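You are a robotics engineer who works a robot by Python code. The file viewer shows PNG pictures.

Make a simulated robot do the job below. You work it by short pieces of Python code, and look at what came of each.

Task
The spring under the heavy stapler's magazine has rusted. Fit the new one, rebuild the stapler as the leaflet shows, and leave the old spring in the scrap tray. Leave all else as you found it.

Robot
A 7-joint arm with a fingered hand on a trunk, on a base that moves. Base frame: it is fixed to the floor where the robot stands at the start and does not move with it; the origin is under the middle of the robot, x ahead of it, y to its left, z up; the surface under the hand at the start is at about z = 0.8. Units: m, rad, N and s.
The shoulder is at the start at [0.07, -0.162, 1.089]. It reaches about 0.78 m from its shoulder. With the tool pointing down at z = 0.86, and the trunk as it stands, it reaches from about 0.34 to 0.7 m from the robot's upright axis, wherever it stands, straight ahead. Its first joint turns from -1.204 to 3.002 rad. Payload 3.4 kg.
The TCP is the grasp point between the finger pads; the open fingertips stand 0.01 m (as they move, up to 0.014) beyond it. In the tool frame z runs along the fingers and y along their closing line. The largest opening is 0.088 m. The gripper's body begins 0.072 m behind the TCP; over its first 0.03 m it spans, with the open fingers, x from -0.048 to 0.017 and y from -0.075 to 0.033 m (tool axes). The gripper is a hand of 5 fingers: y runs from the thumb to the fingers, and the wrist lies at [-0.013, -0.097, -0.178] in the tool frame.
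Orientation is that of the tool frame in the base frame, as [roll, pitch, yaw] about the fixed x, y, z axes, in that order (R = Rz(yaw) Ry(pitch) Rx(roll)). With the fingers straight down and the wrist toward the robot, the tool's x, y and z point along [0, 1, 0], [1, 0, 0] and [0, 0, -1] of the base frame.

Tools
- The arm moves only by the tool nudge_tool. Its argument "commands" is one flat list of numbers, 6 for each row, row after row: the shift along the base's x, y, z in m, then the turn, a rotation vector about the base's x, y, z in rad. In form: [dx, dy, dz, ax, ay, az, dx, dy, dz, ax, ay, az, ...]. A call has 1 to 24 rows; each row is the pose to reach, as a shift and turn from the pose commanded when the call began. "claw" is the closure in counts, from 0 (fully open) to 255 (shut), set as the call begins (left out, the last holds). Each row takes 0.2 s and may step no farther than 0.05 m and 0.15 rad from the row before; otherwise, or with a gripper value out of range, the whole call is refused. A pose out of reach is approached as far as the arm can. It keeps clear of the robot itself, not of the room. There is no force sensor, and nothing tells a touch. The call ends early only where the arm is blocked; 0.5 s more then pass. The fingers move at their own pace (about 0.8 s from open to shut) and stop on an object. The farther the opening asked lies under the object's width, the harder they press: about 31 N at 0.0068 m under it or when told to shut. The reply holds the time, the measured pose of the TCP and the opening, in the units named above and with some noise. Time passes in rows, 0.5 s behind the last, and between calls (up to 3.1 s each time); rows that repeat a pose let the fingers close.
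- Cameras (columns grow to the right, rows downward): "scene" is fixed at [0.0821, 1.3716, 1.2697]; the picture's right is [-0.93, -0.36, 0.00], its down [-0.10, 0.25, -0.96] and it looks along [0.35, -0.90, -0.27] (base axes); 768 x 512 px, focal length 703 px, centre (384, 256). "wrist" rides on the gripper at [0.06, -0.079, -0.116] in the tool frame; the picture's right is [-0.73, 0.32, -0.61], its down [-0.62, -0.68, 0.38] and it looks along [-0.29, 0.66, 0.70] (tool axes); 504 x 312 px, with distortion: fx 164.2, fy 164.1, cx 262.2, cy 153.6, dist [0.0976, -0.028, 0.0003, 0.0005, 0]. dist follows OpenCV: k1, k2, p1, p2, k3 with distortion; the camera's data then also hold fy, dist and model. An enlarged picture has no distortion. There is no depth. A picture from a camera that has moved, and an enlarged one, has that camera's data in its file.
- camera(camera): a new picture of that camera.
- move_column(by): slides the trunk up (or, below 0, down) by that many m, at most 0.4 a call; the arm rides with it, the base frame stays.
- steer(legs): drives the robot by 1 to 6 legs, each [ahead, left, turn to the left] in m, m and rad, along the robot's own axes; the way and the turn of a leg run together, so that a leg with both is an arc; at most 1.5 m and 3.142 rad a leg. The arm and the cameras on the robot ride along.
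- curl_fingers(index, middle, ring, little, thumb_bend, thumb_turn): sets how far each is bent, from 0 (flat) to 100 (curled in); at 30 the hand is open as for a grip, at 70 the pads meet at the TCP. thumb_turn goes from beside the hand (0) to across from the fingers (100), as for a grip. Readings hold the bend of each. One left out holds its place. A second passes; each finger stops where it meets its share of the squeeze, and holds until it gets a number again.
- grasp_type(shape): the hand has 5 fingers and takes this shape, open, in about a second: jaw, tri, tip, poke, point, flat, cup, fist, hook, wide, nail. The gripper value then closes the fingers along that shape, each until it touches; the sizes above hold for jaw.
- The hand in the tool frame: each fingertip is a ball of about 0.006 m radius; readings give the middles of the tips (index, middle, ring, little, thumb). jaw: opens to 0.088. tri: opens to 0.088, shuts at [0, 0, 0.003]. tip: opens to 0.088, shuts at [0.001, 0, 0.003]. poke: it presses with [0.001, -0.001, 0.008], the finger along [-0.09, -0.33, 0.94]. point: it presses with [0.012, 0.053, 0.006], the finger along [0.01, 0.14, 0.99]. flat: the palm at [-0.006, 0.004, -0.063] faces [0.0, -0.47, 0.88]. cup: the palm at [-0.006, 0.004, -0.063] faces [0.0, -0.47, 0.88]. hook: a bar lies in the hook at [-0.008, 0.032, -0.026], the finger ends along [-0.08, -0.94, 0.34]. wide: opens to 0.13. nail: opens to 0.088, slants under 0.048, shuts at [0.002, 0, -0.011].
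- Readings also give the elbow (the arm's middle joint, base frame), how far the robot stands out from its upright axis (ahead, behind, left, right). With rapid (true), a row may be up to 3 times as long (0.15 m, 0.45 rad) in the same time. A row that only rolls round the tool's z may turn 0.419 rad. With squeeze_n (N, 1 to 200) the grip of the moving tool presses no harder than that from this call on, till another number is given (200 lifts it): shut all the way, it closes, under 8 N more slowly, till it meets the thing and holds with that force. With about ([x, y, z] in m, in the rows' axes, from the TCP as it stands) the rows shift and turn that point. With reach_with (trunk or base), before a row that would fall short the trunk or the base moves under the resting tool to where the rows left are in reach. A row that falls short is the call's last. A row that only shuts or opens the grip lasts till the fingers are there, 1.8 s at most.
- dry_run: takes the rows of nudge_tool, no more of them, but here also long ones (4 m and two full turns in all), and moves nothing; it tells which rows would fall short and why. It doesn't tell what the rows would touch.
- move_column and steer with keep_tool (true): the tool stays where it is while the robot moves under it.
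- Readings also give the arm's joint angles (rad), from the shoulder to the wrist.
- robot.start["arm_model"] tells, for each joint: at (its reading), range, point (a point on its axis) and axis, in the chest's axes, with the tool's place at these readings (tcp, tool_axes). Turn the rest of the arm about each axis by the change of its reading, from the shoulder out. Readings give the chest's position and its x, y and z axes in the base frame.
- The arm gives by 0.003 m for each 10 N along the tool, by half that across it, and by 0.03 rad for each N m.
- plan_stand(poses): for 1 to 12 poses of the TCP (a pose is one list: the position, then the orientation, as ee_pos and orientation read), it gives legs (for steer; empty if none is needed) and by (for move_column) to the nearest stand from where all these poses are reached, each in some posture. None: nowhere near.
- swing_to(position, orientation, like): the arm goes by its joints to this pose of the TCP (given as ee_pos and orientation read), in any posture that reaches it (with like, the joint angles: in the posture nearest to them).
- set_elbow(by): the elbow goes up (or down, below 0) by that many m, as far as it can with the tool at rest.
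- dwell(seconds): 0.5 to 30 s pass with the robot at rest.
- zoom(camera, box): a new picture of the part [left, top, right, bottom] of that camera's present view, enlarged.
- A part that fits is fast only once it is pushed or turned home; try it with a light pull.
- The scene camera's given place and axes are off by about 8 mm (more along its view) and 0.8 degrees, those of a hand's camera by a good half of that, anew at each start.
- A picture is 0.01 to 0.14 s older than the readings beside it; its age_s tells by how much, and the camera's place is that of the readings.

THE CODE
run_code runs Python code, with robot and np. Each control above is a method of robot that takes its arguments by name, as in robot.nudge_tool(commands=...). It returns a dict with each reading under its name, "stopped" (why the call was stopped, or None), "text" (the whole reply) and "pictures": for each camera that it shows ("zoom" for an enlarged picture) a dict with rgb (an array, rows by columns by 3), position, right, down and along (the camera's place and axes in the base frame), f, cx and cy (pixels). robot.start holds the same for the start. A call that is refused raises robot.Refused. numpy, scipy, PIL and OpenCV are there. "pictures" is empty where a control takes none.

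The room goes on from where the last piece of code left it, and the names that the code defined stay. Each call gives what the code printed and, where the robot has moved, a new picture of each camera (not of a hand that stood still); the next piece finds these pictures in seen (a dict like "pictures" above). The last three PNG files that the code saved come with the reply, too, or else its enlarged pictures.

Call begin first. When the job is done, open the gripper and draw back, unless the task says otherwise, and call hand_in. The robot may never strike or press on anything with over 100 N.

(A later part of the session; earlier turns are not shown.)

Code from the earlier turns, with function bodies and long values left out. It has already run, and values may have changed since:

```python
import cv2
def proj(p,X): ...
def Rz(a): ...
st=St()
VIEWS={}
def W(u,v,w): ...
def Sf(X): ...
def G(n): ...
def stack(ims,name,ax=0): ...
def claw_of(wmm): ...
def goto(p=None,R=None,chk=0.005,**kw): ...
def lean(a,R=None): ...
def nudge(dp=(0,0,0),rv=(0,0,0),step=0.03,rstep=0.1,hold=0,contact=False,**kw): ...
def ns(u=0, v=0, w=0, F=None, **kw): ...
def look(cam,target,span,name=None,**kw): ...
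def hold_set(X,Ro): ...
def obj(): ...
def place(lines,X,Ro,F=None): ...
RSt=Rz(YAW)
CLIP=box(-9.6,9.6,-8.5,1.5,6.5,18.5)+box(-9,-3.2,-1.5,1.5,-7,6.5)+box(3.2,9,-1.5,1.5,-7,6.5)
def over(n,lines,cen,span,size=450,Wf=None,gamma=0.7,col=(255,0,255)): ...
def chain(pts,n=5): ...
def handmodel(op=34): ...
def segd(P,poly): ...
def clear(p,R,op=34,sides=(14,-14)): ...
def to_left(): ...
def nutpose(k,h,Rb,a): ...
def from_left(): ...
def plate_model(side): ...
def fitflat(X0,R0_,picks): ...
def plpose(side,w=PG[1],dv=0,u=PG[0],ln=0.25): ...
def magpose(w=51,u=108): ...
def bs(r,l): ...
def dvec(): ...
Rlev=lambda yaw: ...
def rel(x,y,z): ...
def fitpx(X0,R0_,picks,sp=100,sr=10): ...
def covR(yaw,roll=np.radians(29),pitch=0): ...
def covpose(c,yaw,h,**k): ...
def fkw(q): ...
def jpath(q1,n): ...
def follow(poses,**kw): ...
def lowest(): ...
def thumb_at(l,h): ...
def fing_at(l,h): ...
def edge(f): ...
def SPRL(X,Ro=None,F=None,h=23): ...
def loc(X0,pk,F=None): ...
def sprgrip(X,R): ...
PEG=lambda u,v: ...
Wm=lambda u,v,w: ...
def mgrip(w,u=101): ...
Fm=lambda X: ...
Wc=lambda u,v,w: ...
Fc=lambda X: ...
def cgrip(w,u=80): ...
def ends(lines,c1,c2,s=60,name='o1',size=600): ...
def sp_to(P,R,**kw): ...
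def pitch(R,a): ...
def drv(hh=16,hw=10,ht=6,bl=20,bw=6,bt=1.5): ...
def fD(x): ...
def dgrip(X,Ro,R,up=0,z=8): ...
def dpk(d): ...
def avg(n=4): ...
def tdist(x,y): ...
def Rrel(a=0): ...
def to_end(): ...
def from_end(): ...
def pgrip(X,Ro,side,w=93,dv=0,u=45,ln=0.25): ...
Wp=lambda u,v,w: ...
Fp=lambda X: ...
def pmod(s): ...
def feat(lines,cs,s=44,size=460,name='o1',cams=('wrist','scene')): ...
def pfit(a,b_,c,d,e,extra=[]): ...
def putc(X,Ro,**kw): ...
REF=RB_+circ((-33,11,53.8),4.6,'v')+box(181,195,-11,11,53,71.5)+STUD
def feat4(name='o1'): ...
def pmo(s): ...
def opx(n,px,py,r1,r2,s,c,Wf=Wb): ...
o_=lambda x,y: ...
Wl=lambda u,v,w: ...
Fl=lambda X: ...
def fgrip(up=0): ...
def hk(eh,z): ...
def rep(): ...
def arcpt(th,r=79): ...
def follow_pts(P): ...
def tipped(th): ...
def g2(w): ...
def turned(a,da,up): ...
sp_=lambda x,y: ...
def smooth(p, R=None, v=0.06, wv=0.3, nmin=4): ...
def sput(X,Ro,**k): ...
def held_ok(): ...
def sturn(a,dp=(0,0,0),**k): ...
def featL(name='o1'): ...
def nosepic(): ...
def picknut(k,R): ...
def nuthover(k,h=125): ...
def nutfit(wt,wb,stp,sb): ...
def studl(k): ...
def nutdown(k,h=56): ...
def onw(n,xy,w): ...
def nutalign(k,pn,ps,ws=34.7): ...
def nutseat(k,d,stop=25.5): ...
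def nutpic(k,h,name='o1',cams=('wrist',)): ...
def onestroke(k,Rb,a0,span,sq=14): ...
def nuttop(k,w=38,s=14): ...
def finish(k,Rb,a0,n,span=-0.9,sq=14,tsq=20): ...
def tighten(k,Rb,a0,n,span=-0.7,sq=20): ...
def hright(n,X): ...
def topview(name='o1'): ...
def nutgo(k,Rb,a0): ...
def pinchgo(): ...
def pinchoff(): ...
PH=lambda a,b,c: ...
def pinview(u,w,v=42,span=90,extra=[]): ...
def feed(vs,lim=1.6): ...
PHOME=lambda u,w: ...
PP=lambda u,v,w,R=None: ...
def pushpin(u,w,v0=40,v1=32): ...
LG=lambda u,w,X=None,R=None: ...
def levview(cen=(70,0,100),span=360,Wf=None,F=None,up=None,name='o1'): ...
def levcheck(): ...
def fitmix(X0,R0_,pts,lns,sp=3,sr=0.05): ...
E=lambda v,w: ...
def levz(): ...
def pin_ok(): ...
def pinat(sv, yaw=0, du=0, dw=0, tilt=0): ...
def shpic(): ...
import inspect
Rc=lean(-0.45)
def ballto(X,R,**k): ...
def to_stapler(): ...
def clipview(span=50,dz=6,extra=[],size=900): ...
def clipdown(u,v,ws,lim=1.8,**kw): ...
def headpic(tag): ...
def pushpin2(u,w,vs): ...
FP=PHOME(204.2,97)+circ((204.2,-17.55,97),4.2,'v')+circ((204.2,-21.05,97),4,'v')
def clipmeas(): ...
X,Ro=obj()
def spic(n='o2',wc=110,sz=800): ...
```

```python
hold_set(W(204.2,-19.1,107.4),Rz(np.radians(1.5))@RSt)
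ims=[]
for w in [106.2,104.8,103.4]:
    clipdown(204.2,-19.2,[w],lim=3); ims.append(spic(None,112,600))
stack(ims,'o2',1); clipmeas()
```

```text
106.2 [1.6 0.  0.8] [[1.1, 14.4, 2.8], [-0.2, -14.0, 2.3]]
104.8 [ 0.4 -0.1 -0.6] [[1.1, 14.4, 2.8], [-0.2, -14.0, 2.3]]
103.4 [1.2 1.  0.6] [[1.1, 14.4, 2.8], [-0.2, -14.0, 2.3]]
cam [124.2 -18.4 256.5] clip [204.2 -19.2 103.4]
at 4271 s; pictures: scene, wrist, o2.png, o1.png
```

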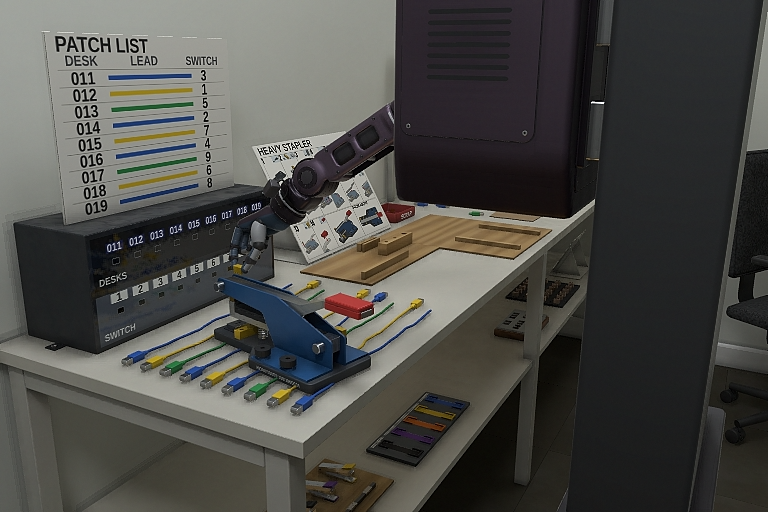

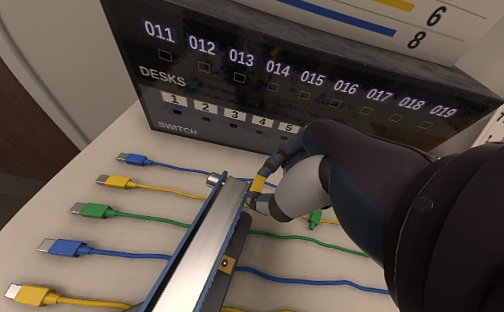

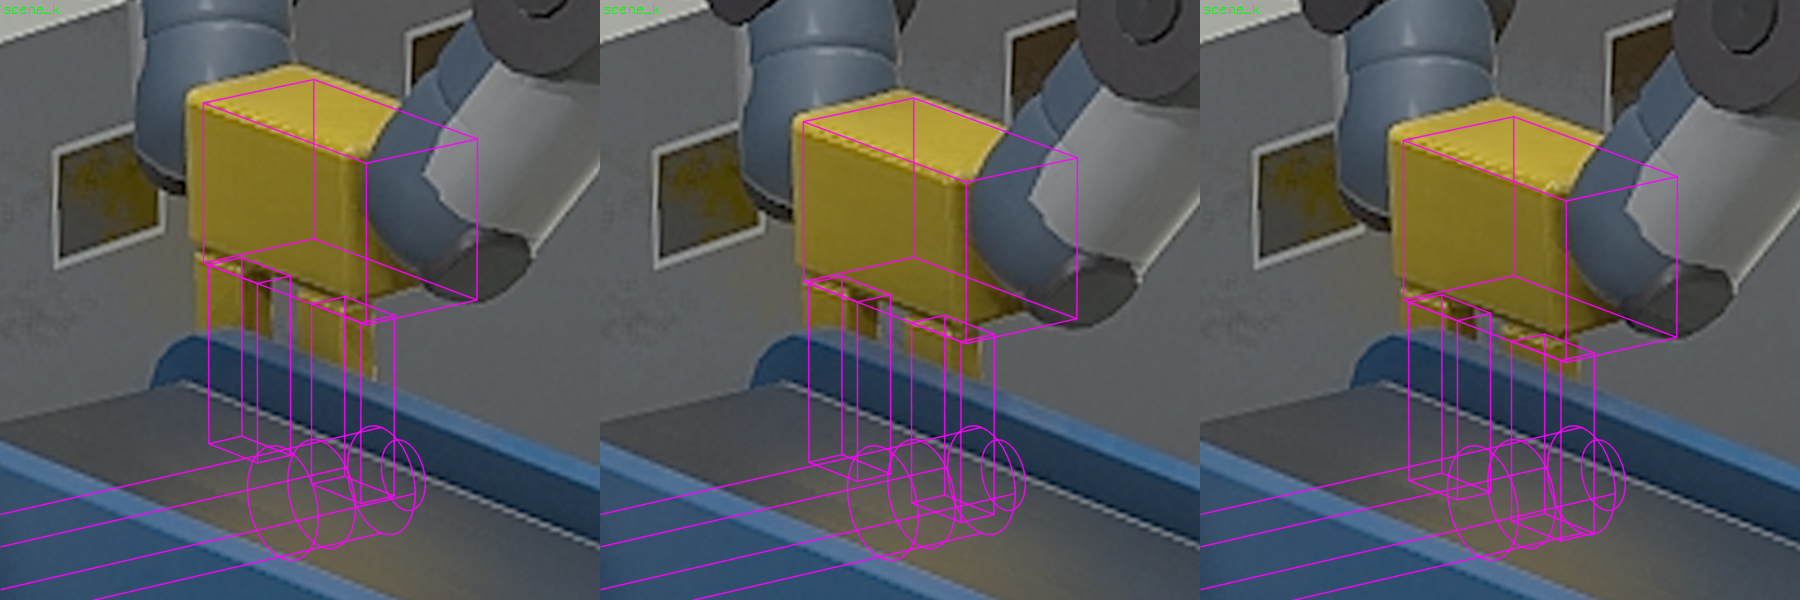

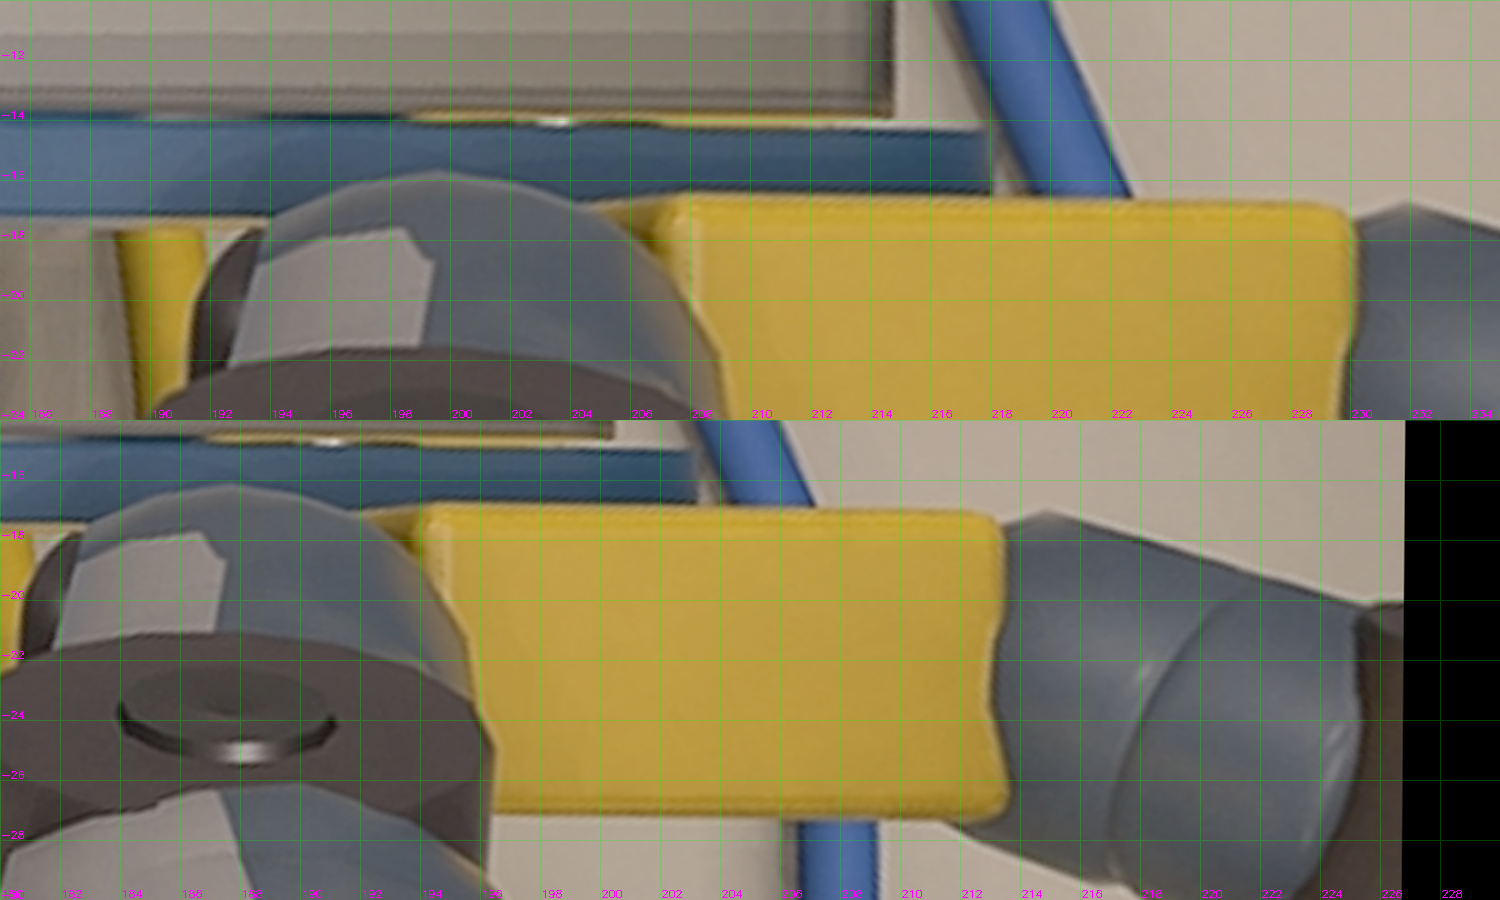

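```python
ims=[]
for w in [102,100.3,98.6]:
    clipdown(203.8,-19.9,[w],lim=3); ims.append(spic(None,110,600))
stack(ims,'o2',1); clipmeas()
```

```text
102 [ 0.9 -0.2  0.8] [[1.1, 14.4, 2.8], [-0.2, -14.0, 2.3]]
100.3 [0.5 0.6 0.9] [[1.4, 12.1, 2.6], [1.2, -11.8, 1.4]]
98.6 [ 0.8 -0.3  1.7] [[1.4, 12.1, 2.6], [1.2, -11.8, 1.4]]
cam [122.2 -20.6 252.3] clip [203.8 -19.9  98.6]
at 4273 s; pictures: scene, wrist, o2.png, o1.png
```

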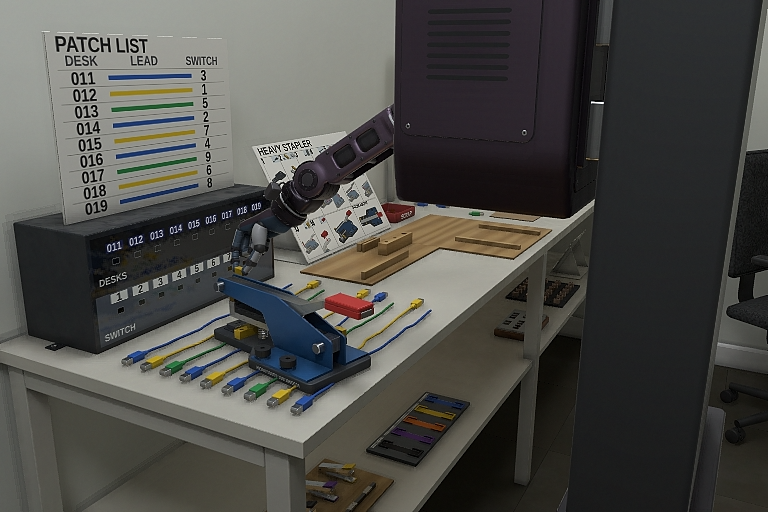

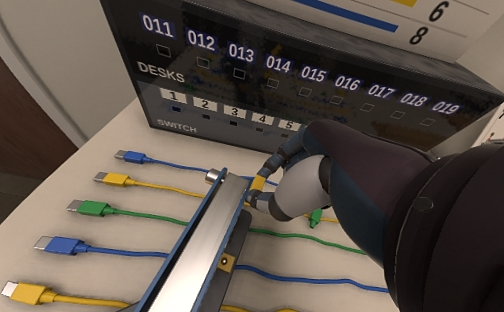

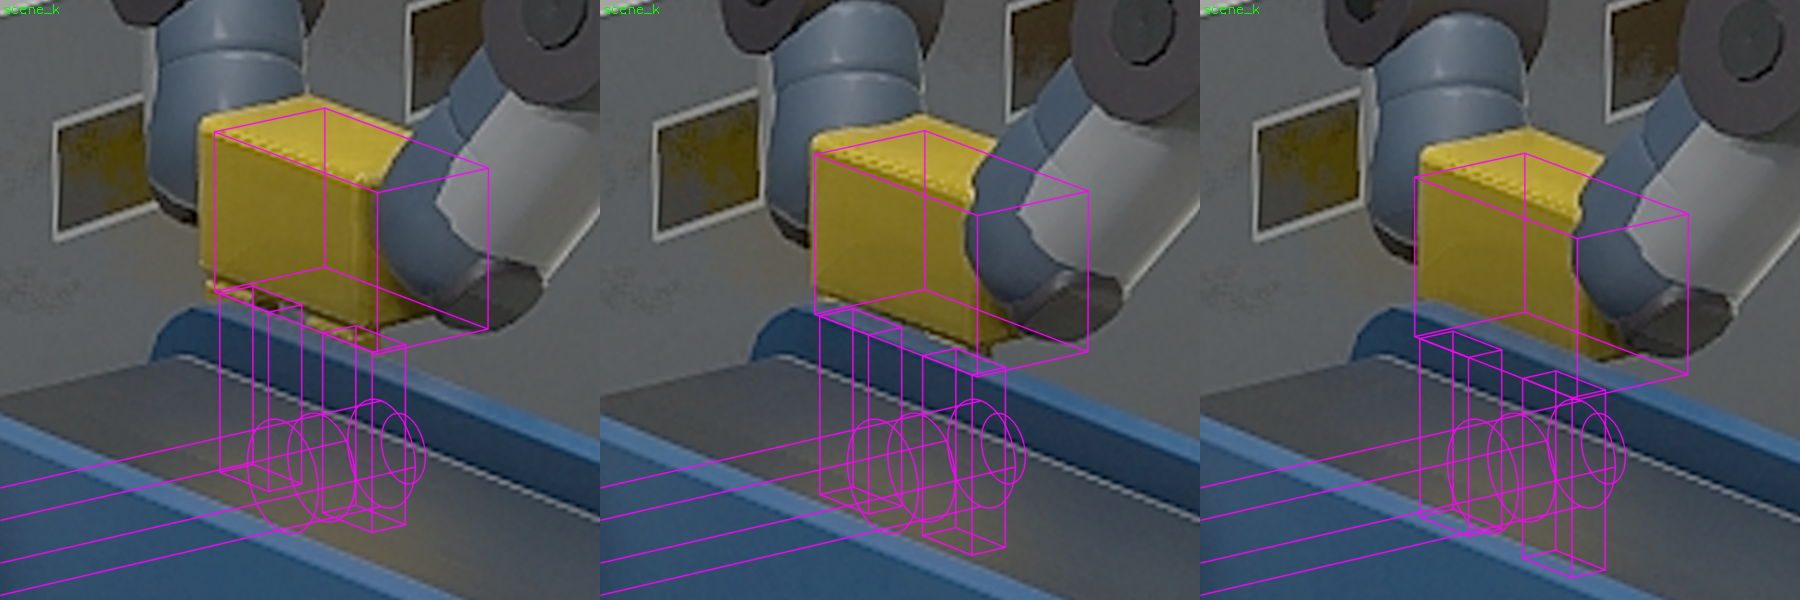

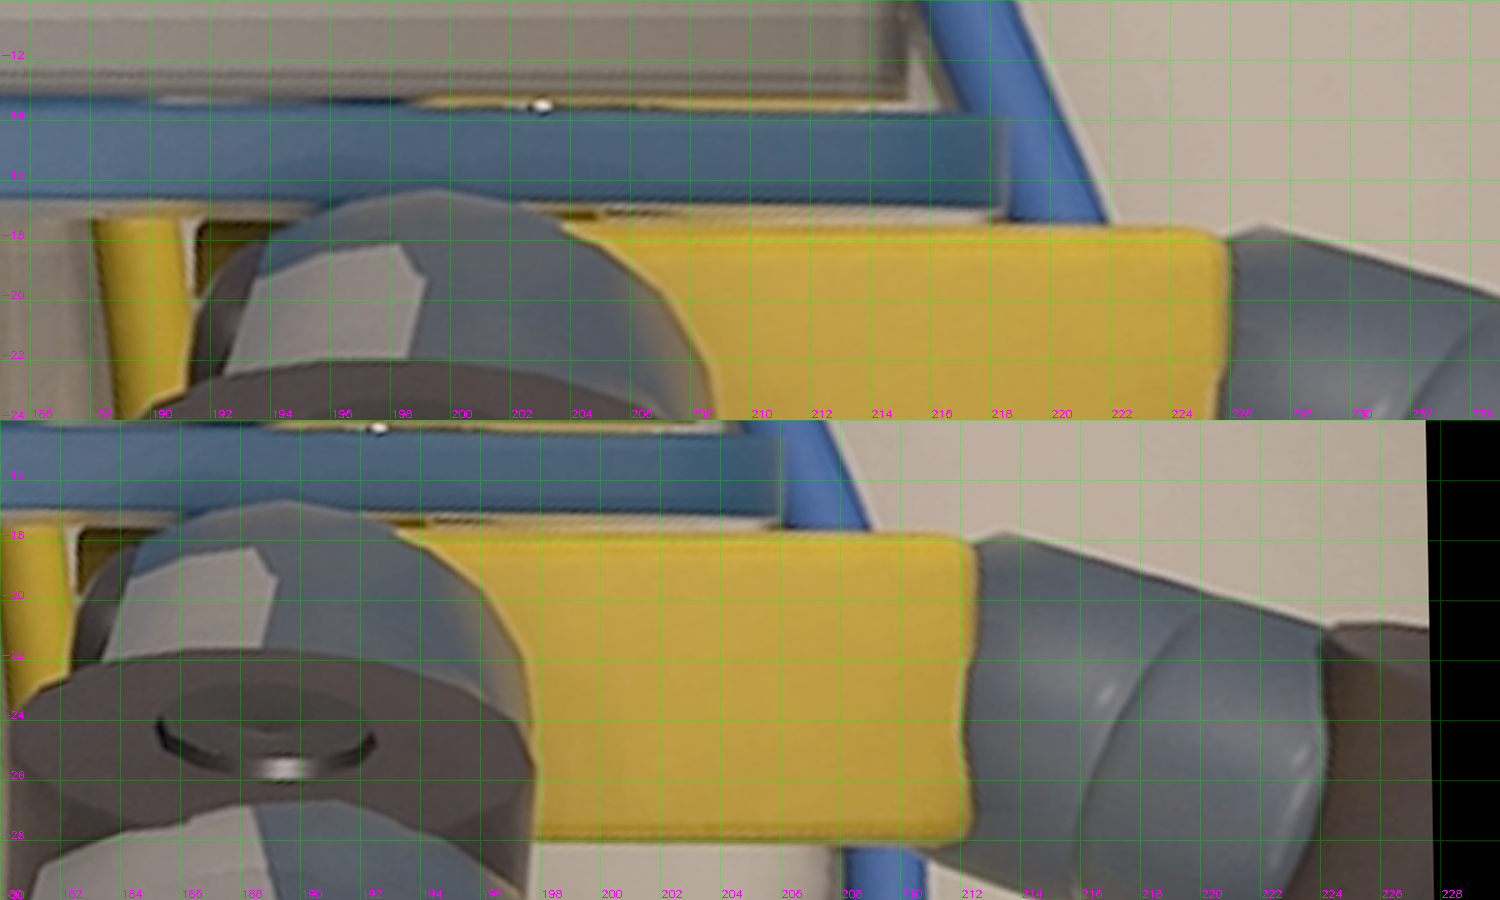

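```python
def spic2(sz=600):
    look('scene',W(204,-19,108),0.045,'scene_k',w=sz,h=sz,savef=False); return over('scene_k',place(CLIP,W(204.2,-19.2,97),RSt),(204,-19,108),43,sz,W)
ims=[]
for w in [97,95.6,94.3]:
    clipdown(203.9,-19.9,[w],lim=3); ims.append(spic2())
stack(ims,'o2',1)
```

```text
97 [1.4 0.3 0.3] [[1.6, 12.8, 3.3], [0.5, -12.0, 1.8]]
95.6 [ 1.3 -0.7  1.9] [[1.6, 12.8, 3.3], [0.5, -12.0, 1.8]]
94.3 [0.3 0.2 0.9] [[1.6, 12.8, 3.3], [0.5, -12.0, 1.8]]
at 4276 s; pictures: scene, wrist, o2.png
```

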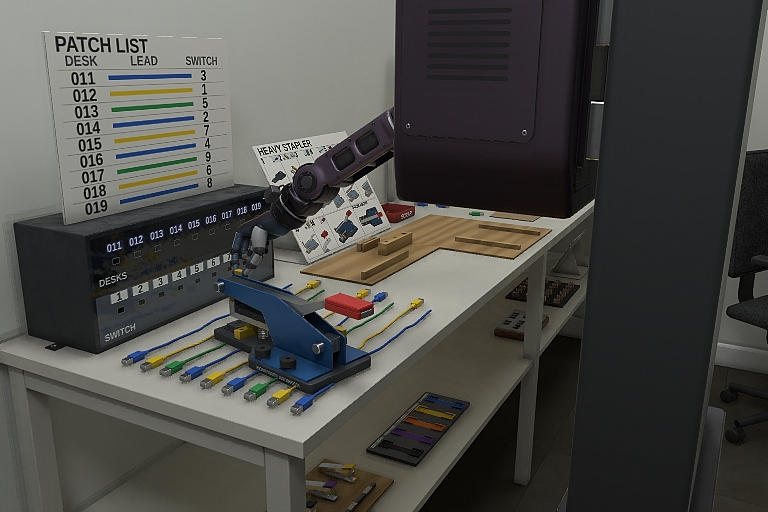

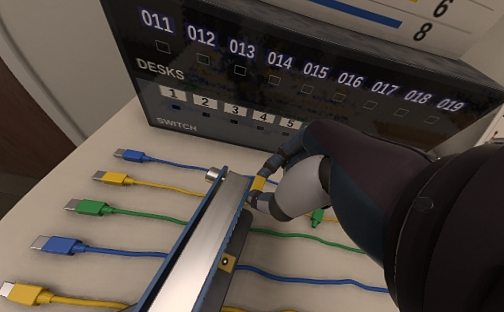

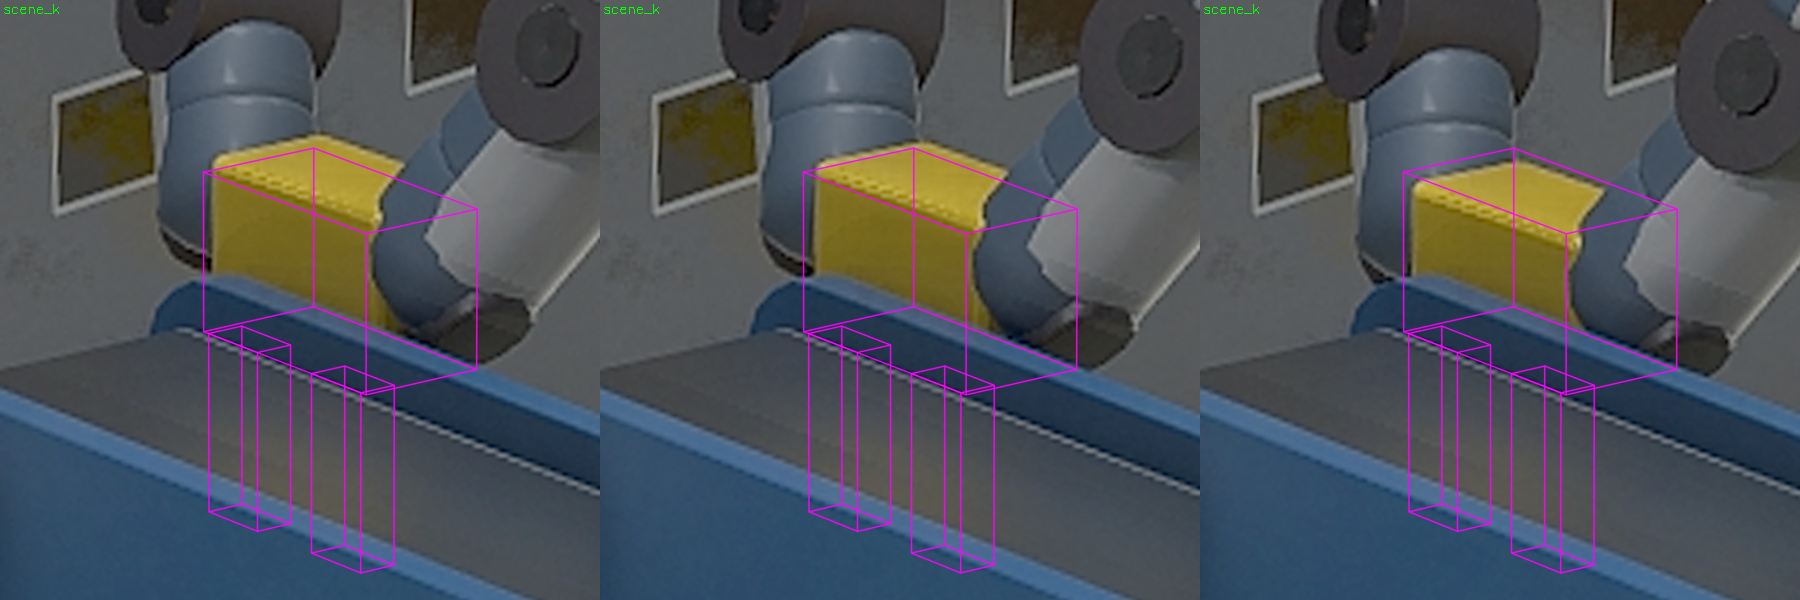

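```python
ims=[]
for w in [93.3,92.3,91.3]:
    clipdown(203.9,-19.9,[w],lim=3); ims.append(spic2())
    if (st.dev@RSt)[2]>0.003: break
stack(ims,'o2',1)
```

```text
93.3 [ 0.9 -0.2  1. ] [[1.6, 12.8, 3.3], [0.5, -12.0, 1.8]]
92.3 [ 0.7 -0.2  2.1] [[1.6, 12.8, 3.3], [0.5, -12.0, 1.8]]
91.3 [ 0.8 -0.1  2.8] [[1.2, 11.6, 3.2], [0.5, -12.0, 1.8]]
at 4277 s; pictures: scene, wrist, o2.png
```

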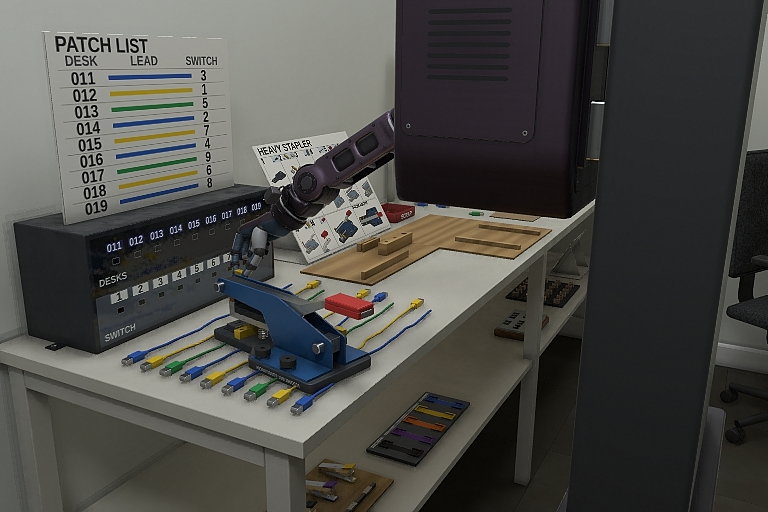

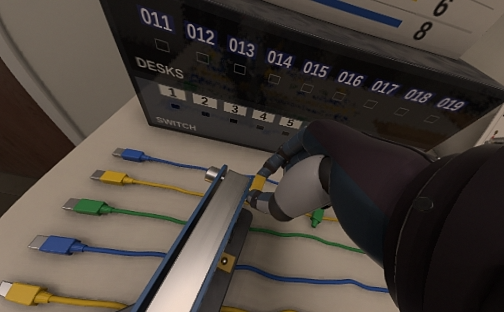

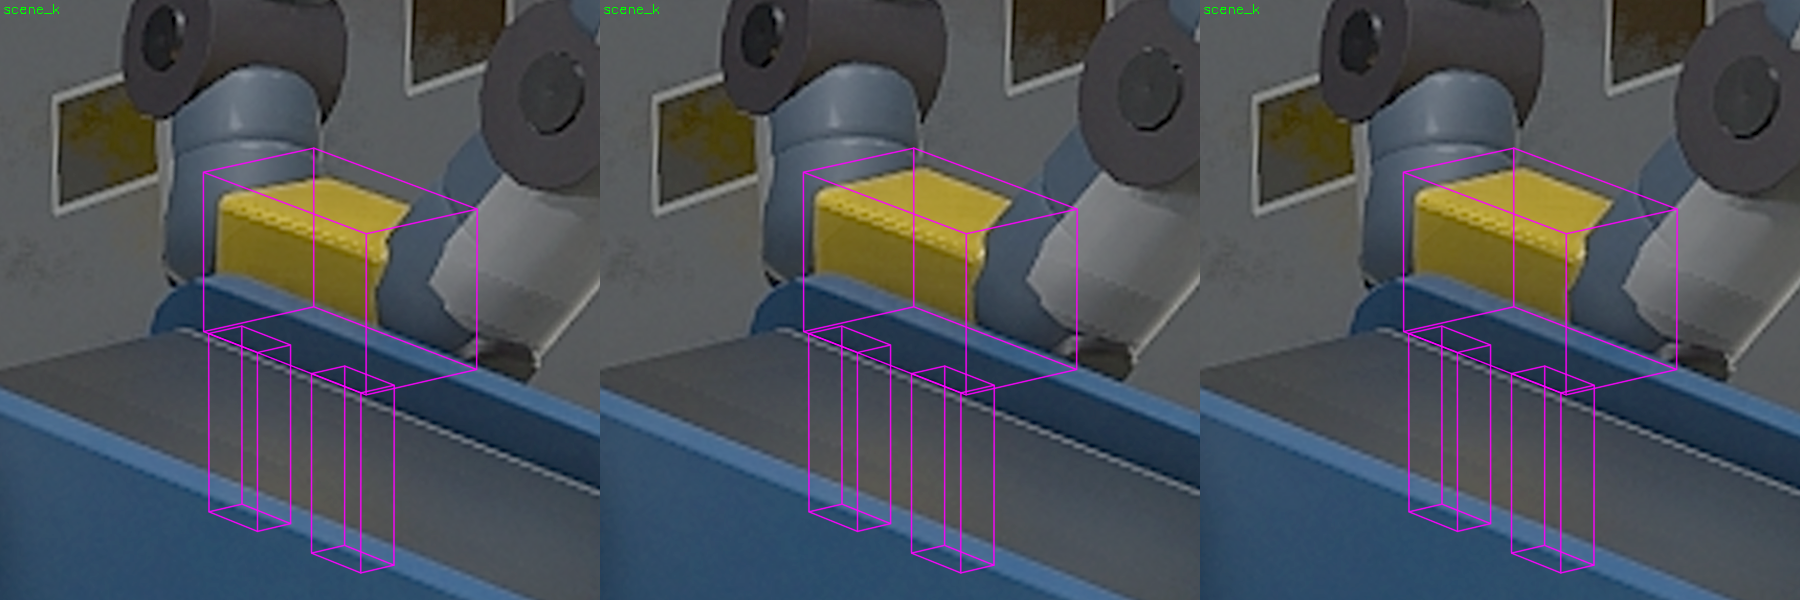

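```python
ims=[]
for w in [93.3,94.6,95.6]:
    clipdown(203.9,-19.9,[w],lim=3); ims.append(spic2())
stack(ims,'o2',1)
```

```text
93.3 [ 0.6 -0.2  1.1] [[1.1, 13.8, 3.2], [0.8, -12.6, 1.0]]
94.6 [ 1.  -0.2  0.3] [[1.1, 13.8, 3.2], [-0.2, -11.9, 2.2]]
95.6 [ 1.1 -0.1 -0.3] [[1.1, 13.8, 3.2], [-0.2, -11.9, 2.2]]
at 4279 s; pictures: scene, wrist, o2.png
```

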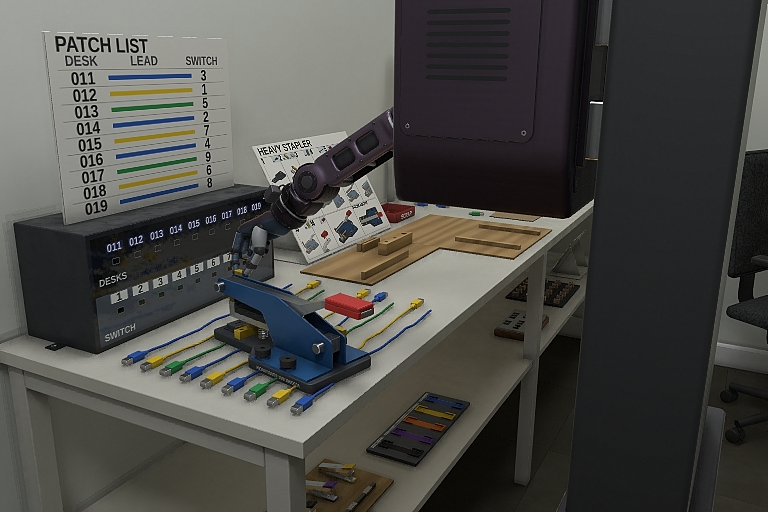

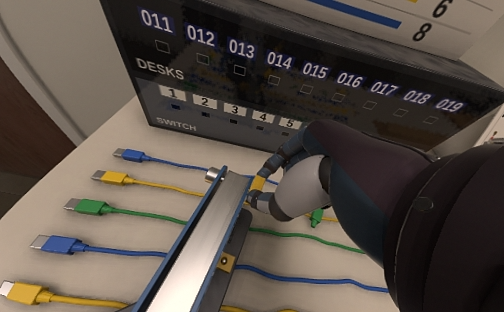

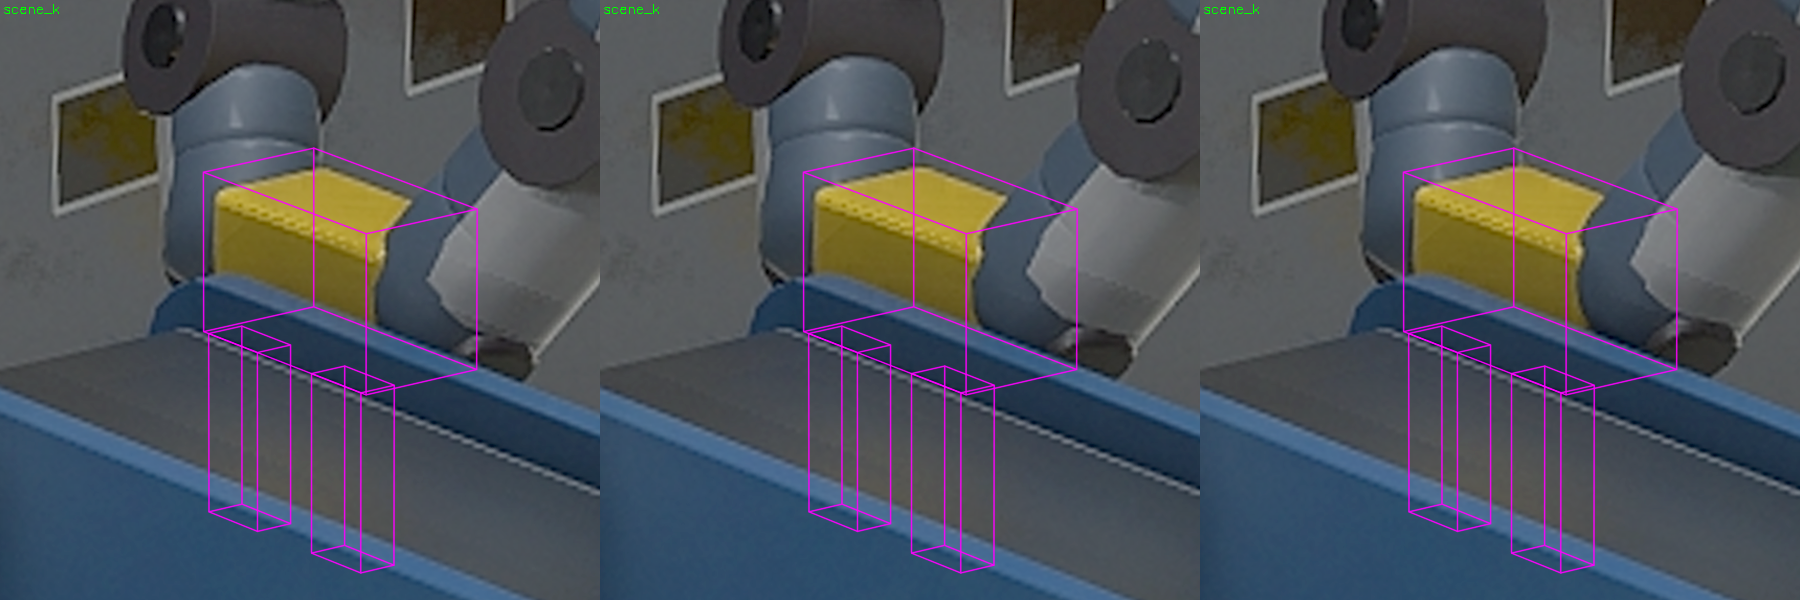

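```python
putc(W(203.9,-20.1,94.3),RSt,step=0.001,hold=1)
nudge(claw=claw_of(27),hold=4,contact=True)
ns(0,-6,6,step=0.003); ns(0,-15,16,step=0.008); nudge(hold=1)
goto(PP(225,-100,110,lean(-0.5)),lean(-0.5),step=0.012); print(st.q)
V=look('wrist',W(204,-20,100),0.06,'wrist_r',w=900,h=900,maxt=10,savef=False); print('cam',Sf(V['position']).round(1))
a=over('wrist_r',[],(204,-20,100),58,900,W)
V=look('wrist',W(165,-10,70),0.14,'wrist_s',w=900,h=900,maxt=10,savef=False)
b=over('wrist_s',[],(165,-10,70),138,900,W)
stack([a,b],'o1',1)
```

```text
[ 0.962  0.799 -1.271  0.553  2.299 -0.62  -0.456]
cam [ 143.3 -106.7  248.5]
at 4286 s; pictures: scene, wrist, o1.png
```

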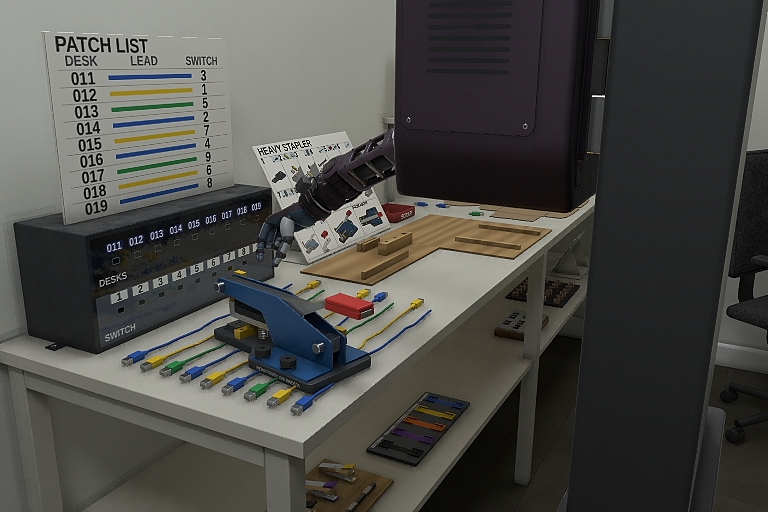

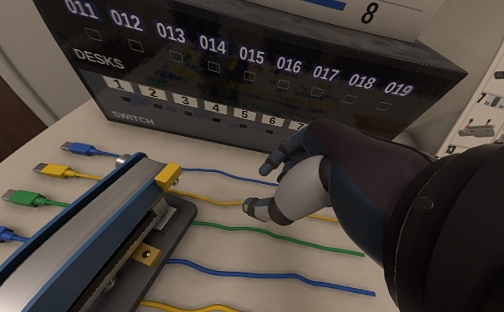

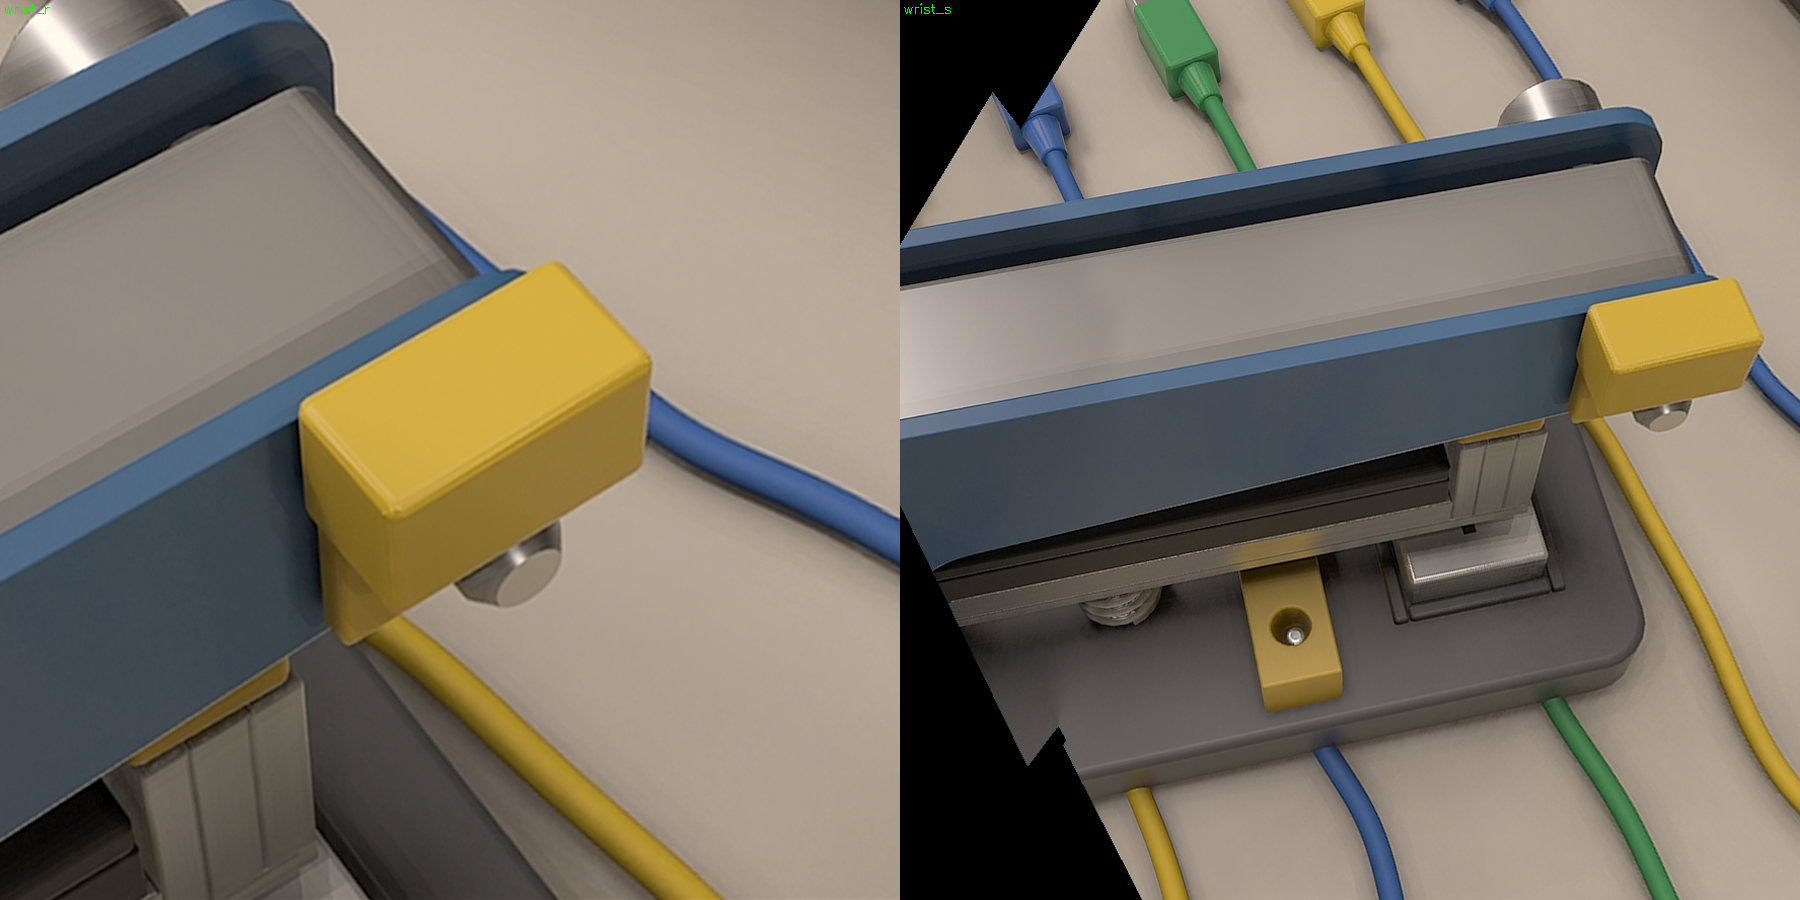

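```python
goto(PP(190,-90,200,Rc),Rc); goto(W(110,-40,235),Rc); print(st.q)
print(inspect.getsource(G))
import collections
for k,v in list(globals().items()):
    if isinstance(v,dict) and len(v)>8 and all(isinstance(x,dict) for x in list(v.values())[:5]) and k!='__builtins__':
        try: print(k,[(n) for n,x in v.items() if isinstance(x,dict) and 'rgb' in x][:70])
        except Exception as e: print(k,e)
print(type(REF), REF.keys() if isinstance(REF,dict) else '')
s0=robot.start['pictures']['scene']['rgb']; s1=robot.camera(camera='scene')['pictures']['scene']['rgb']
c=lambda im: cv2.resize(np.asarray(im)[250:430,110:440],None,fx=3,fy=3,interpolation=cv2.INTER_CUBIC)
d=np.clip(np.abs(s0.astype(float)/s0.mean()*s1.mean()-s1.astype(float))*3,0,255).astype(np.uint8)
stack([np.concatenate([c(s0),c(s1)],1),np.concatenate([c(d),c(d)*0],1)],'o1',0)
```

```text
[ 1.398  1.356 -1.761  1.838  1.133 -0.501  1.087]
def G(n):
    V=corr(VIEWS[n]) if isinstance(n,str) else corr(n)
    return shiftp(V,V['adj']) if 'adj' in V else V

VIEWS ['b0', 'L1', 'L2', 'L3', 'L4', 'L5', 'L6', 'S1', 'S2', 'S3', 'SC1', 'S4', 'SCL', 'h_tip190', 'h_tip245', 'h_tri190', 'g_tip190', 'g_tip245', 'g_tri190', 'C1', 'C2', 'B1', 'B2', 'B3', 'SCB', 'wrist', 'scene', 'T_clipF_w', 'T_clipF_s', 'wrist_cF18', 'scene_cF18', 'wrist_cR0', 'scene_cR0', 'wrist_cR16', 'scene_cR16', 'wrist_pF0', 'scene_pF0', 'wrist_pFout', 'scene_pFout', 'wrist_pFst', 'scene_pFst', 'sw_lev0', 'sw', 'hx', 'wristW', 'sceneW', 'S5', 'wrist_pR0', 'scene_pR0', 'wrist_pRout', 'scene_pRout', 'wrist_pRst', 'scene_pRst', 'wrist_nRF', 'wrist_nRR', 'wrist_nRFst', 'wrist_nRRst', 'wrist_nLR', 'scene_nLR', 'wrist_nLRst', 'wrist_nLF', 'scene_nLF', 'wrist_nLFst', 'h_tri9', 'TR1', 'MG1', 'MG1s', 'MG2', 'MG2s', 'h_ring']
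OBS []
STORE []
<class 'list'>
at 4289 s; pictures: scene, wrist, o1.png
```

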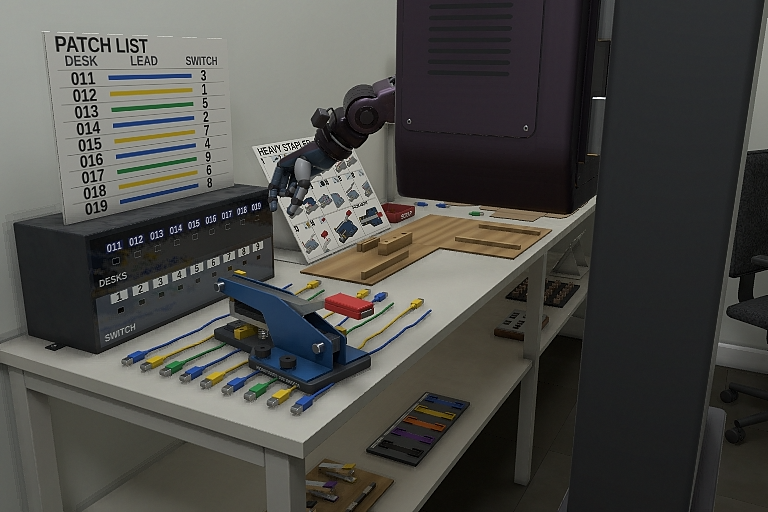

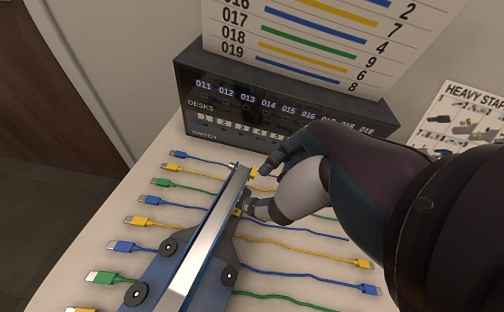

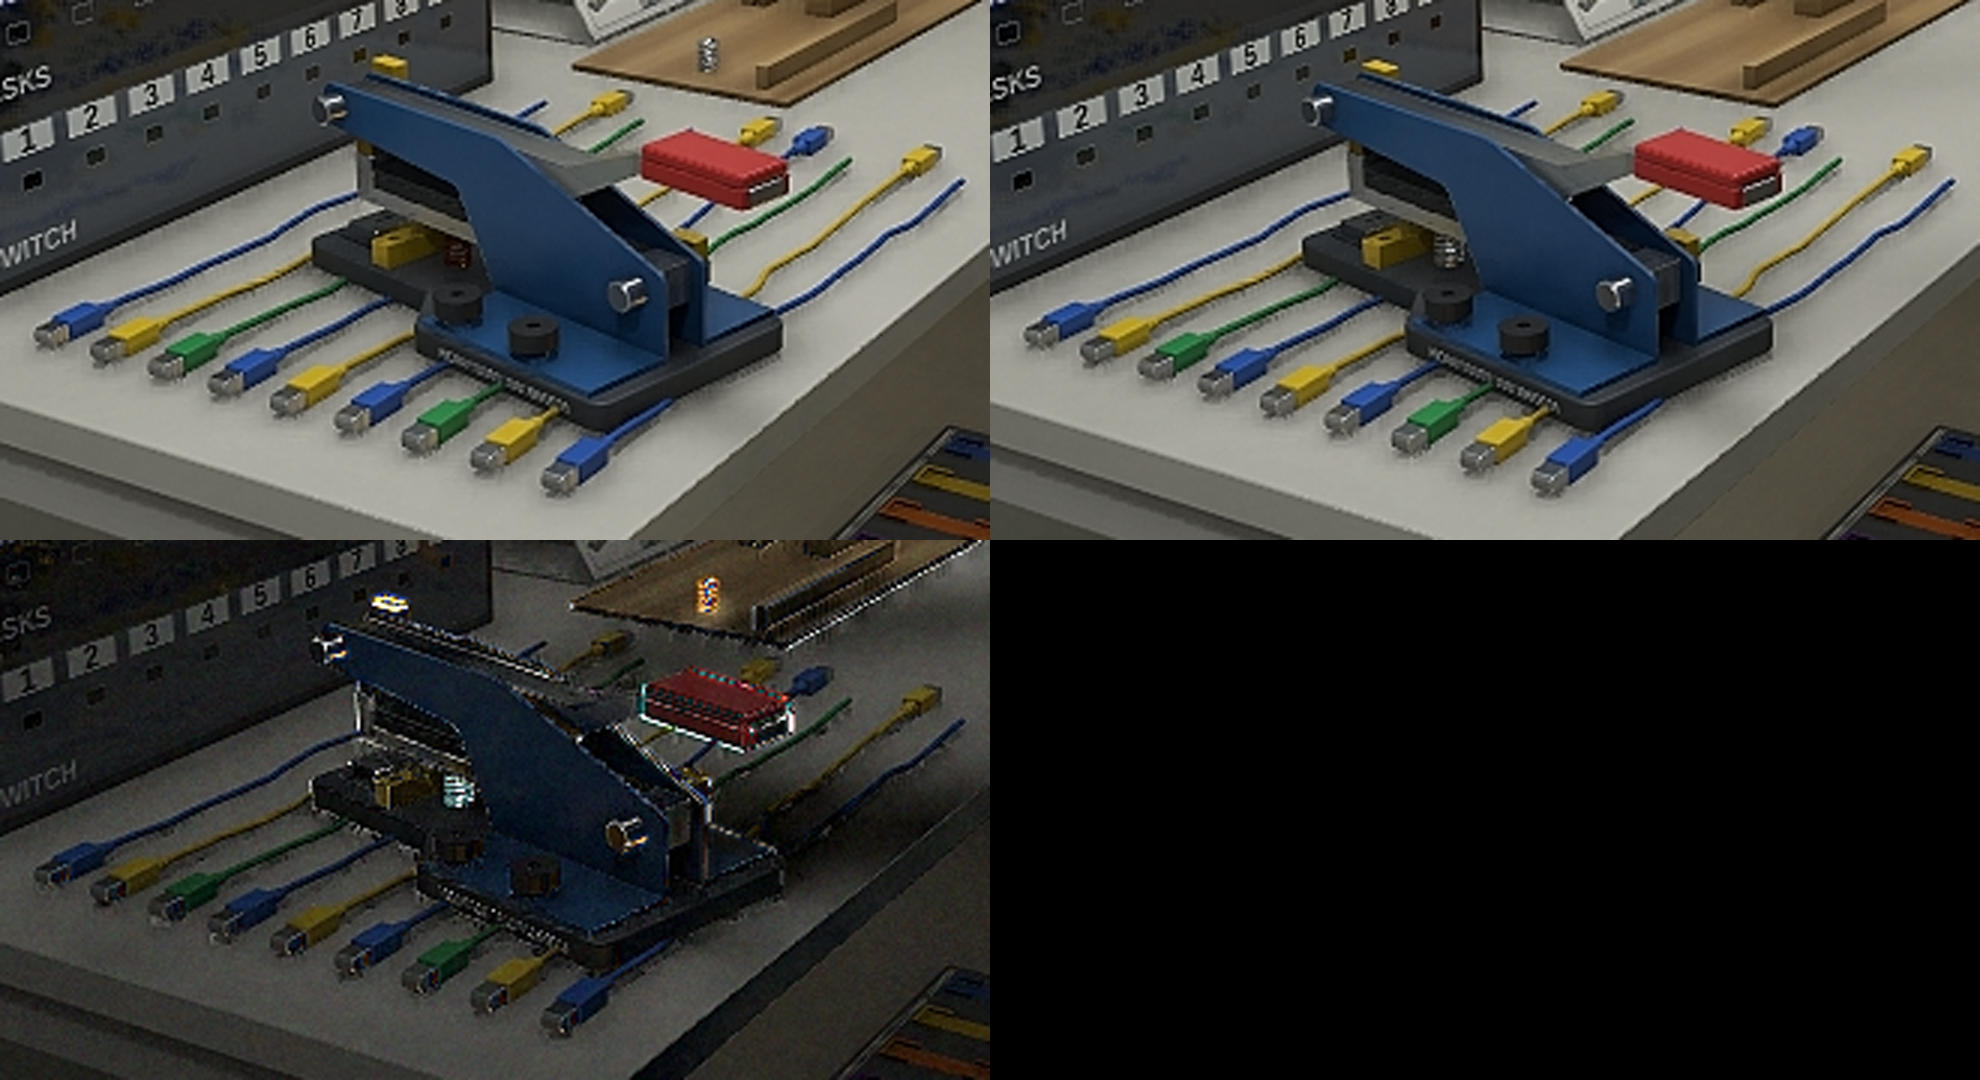

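```python
for n in ['SC1','SCL','SCB','T_clipF_s','scene_cF18','scene_cR0','scene_pF0','scene_pR0']:
    V=VIEWS[n]; print(n,V['rgb'].shape,round(V['f']),proj(G(n),W(204,-19,110))[0].round(0))
look('scene',W(85,0,70),0.36,'scene_fin',w=1500,h=1100,savef=False)
look('scene',W(204,-5,100),0.07,'scene_finF',w=800,h=800,savef=False)
look('scene',W(-32,-5,60),0.07,'scene_finR',w=800,h=800,savef=False)
CF=place(CLIP,W(204.2,-19.2,97),RSt); CR=place(CLIP,W(-32.5,-19.3,53.6),RSt)
r1=np.concatenate([over(n,CF[:12],(204,-5,100),66,620,W) for n in ('SC1','T_clipF_s','scene_finF')],1)
r2=np.concatenate([over(n,CR[:12],(-32,-5,60),66,620,W) for n in ('SC1','scene_cR0','scene_finR')],1)
stack([r1,r2],'o1',0)
```

```text
SC1 (950, 1400, 3) 4409 [408. 122.]
SCL (1000, 1000, 3) 4447 [-116.  963.]
SCB (600, 1500, 3) 4241 [-340.  473.]
T_clipF_s (700, 700, 3) 12086 [342. 332.]
scene_cF18 (700, 700, 3) 12058 [342. 426.]
scene_cR0 (700, 700, 3) 10593 [-1149.  -538.]
scene_pF0 (700, 700, 3) 13854 [724. 160.]
scene_pR0 (700, 700, 3) 13167 [-1111. -1021.]
at 4289 s; pictures: o1.png
```

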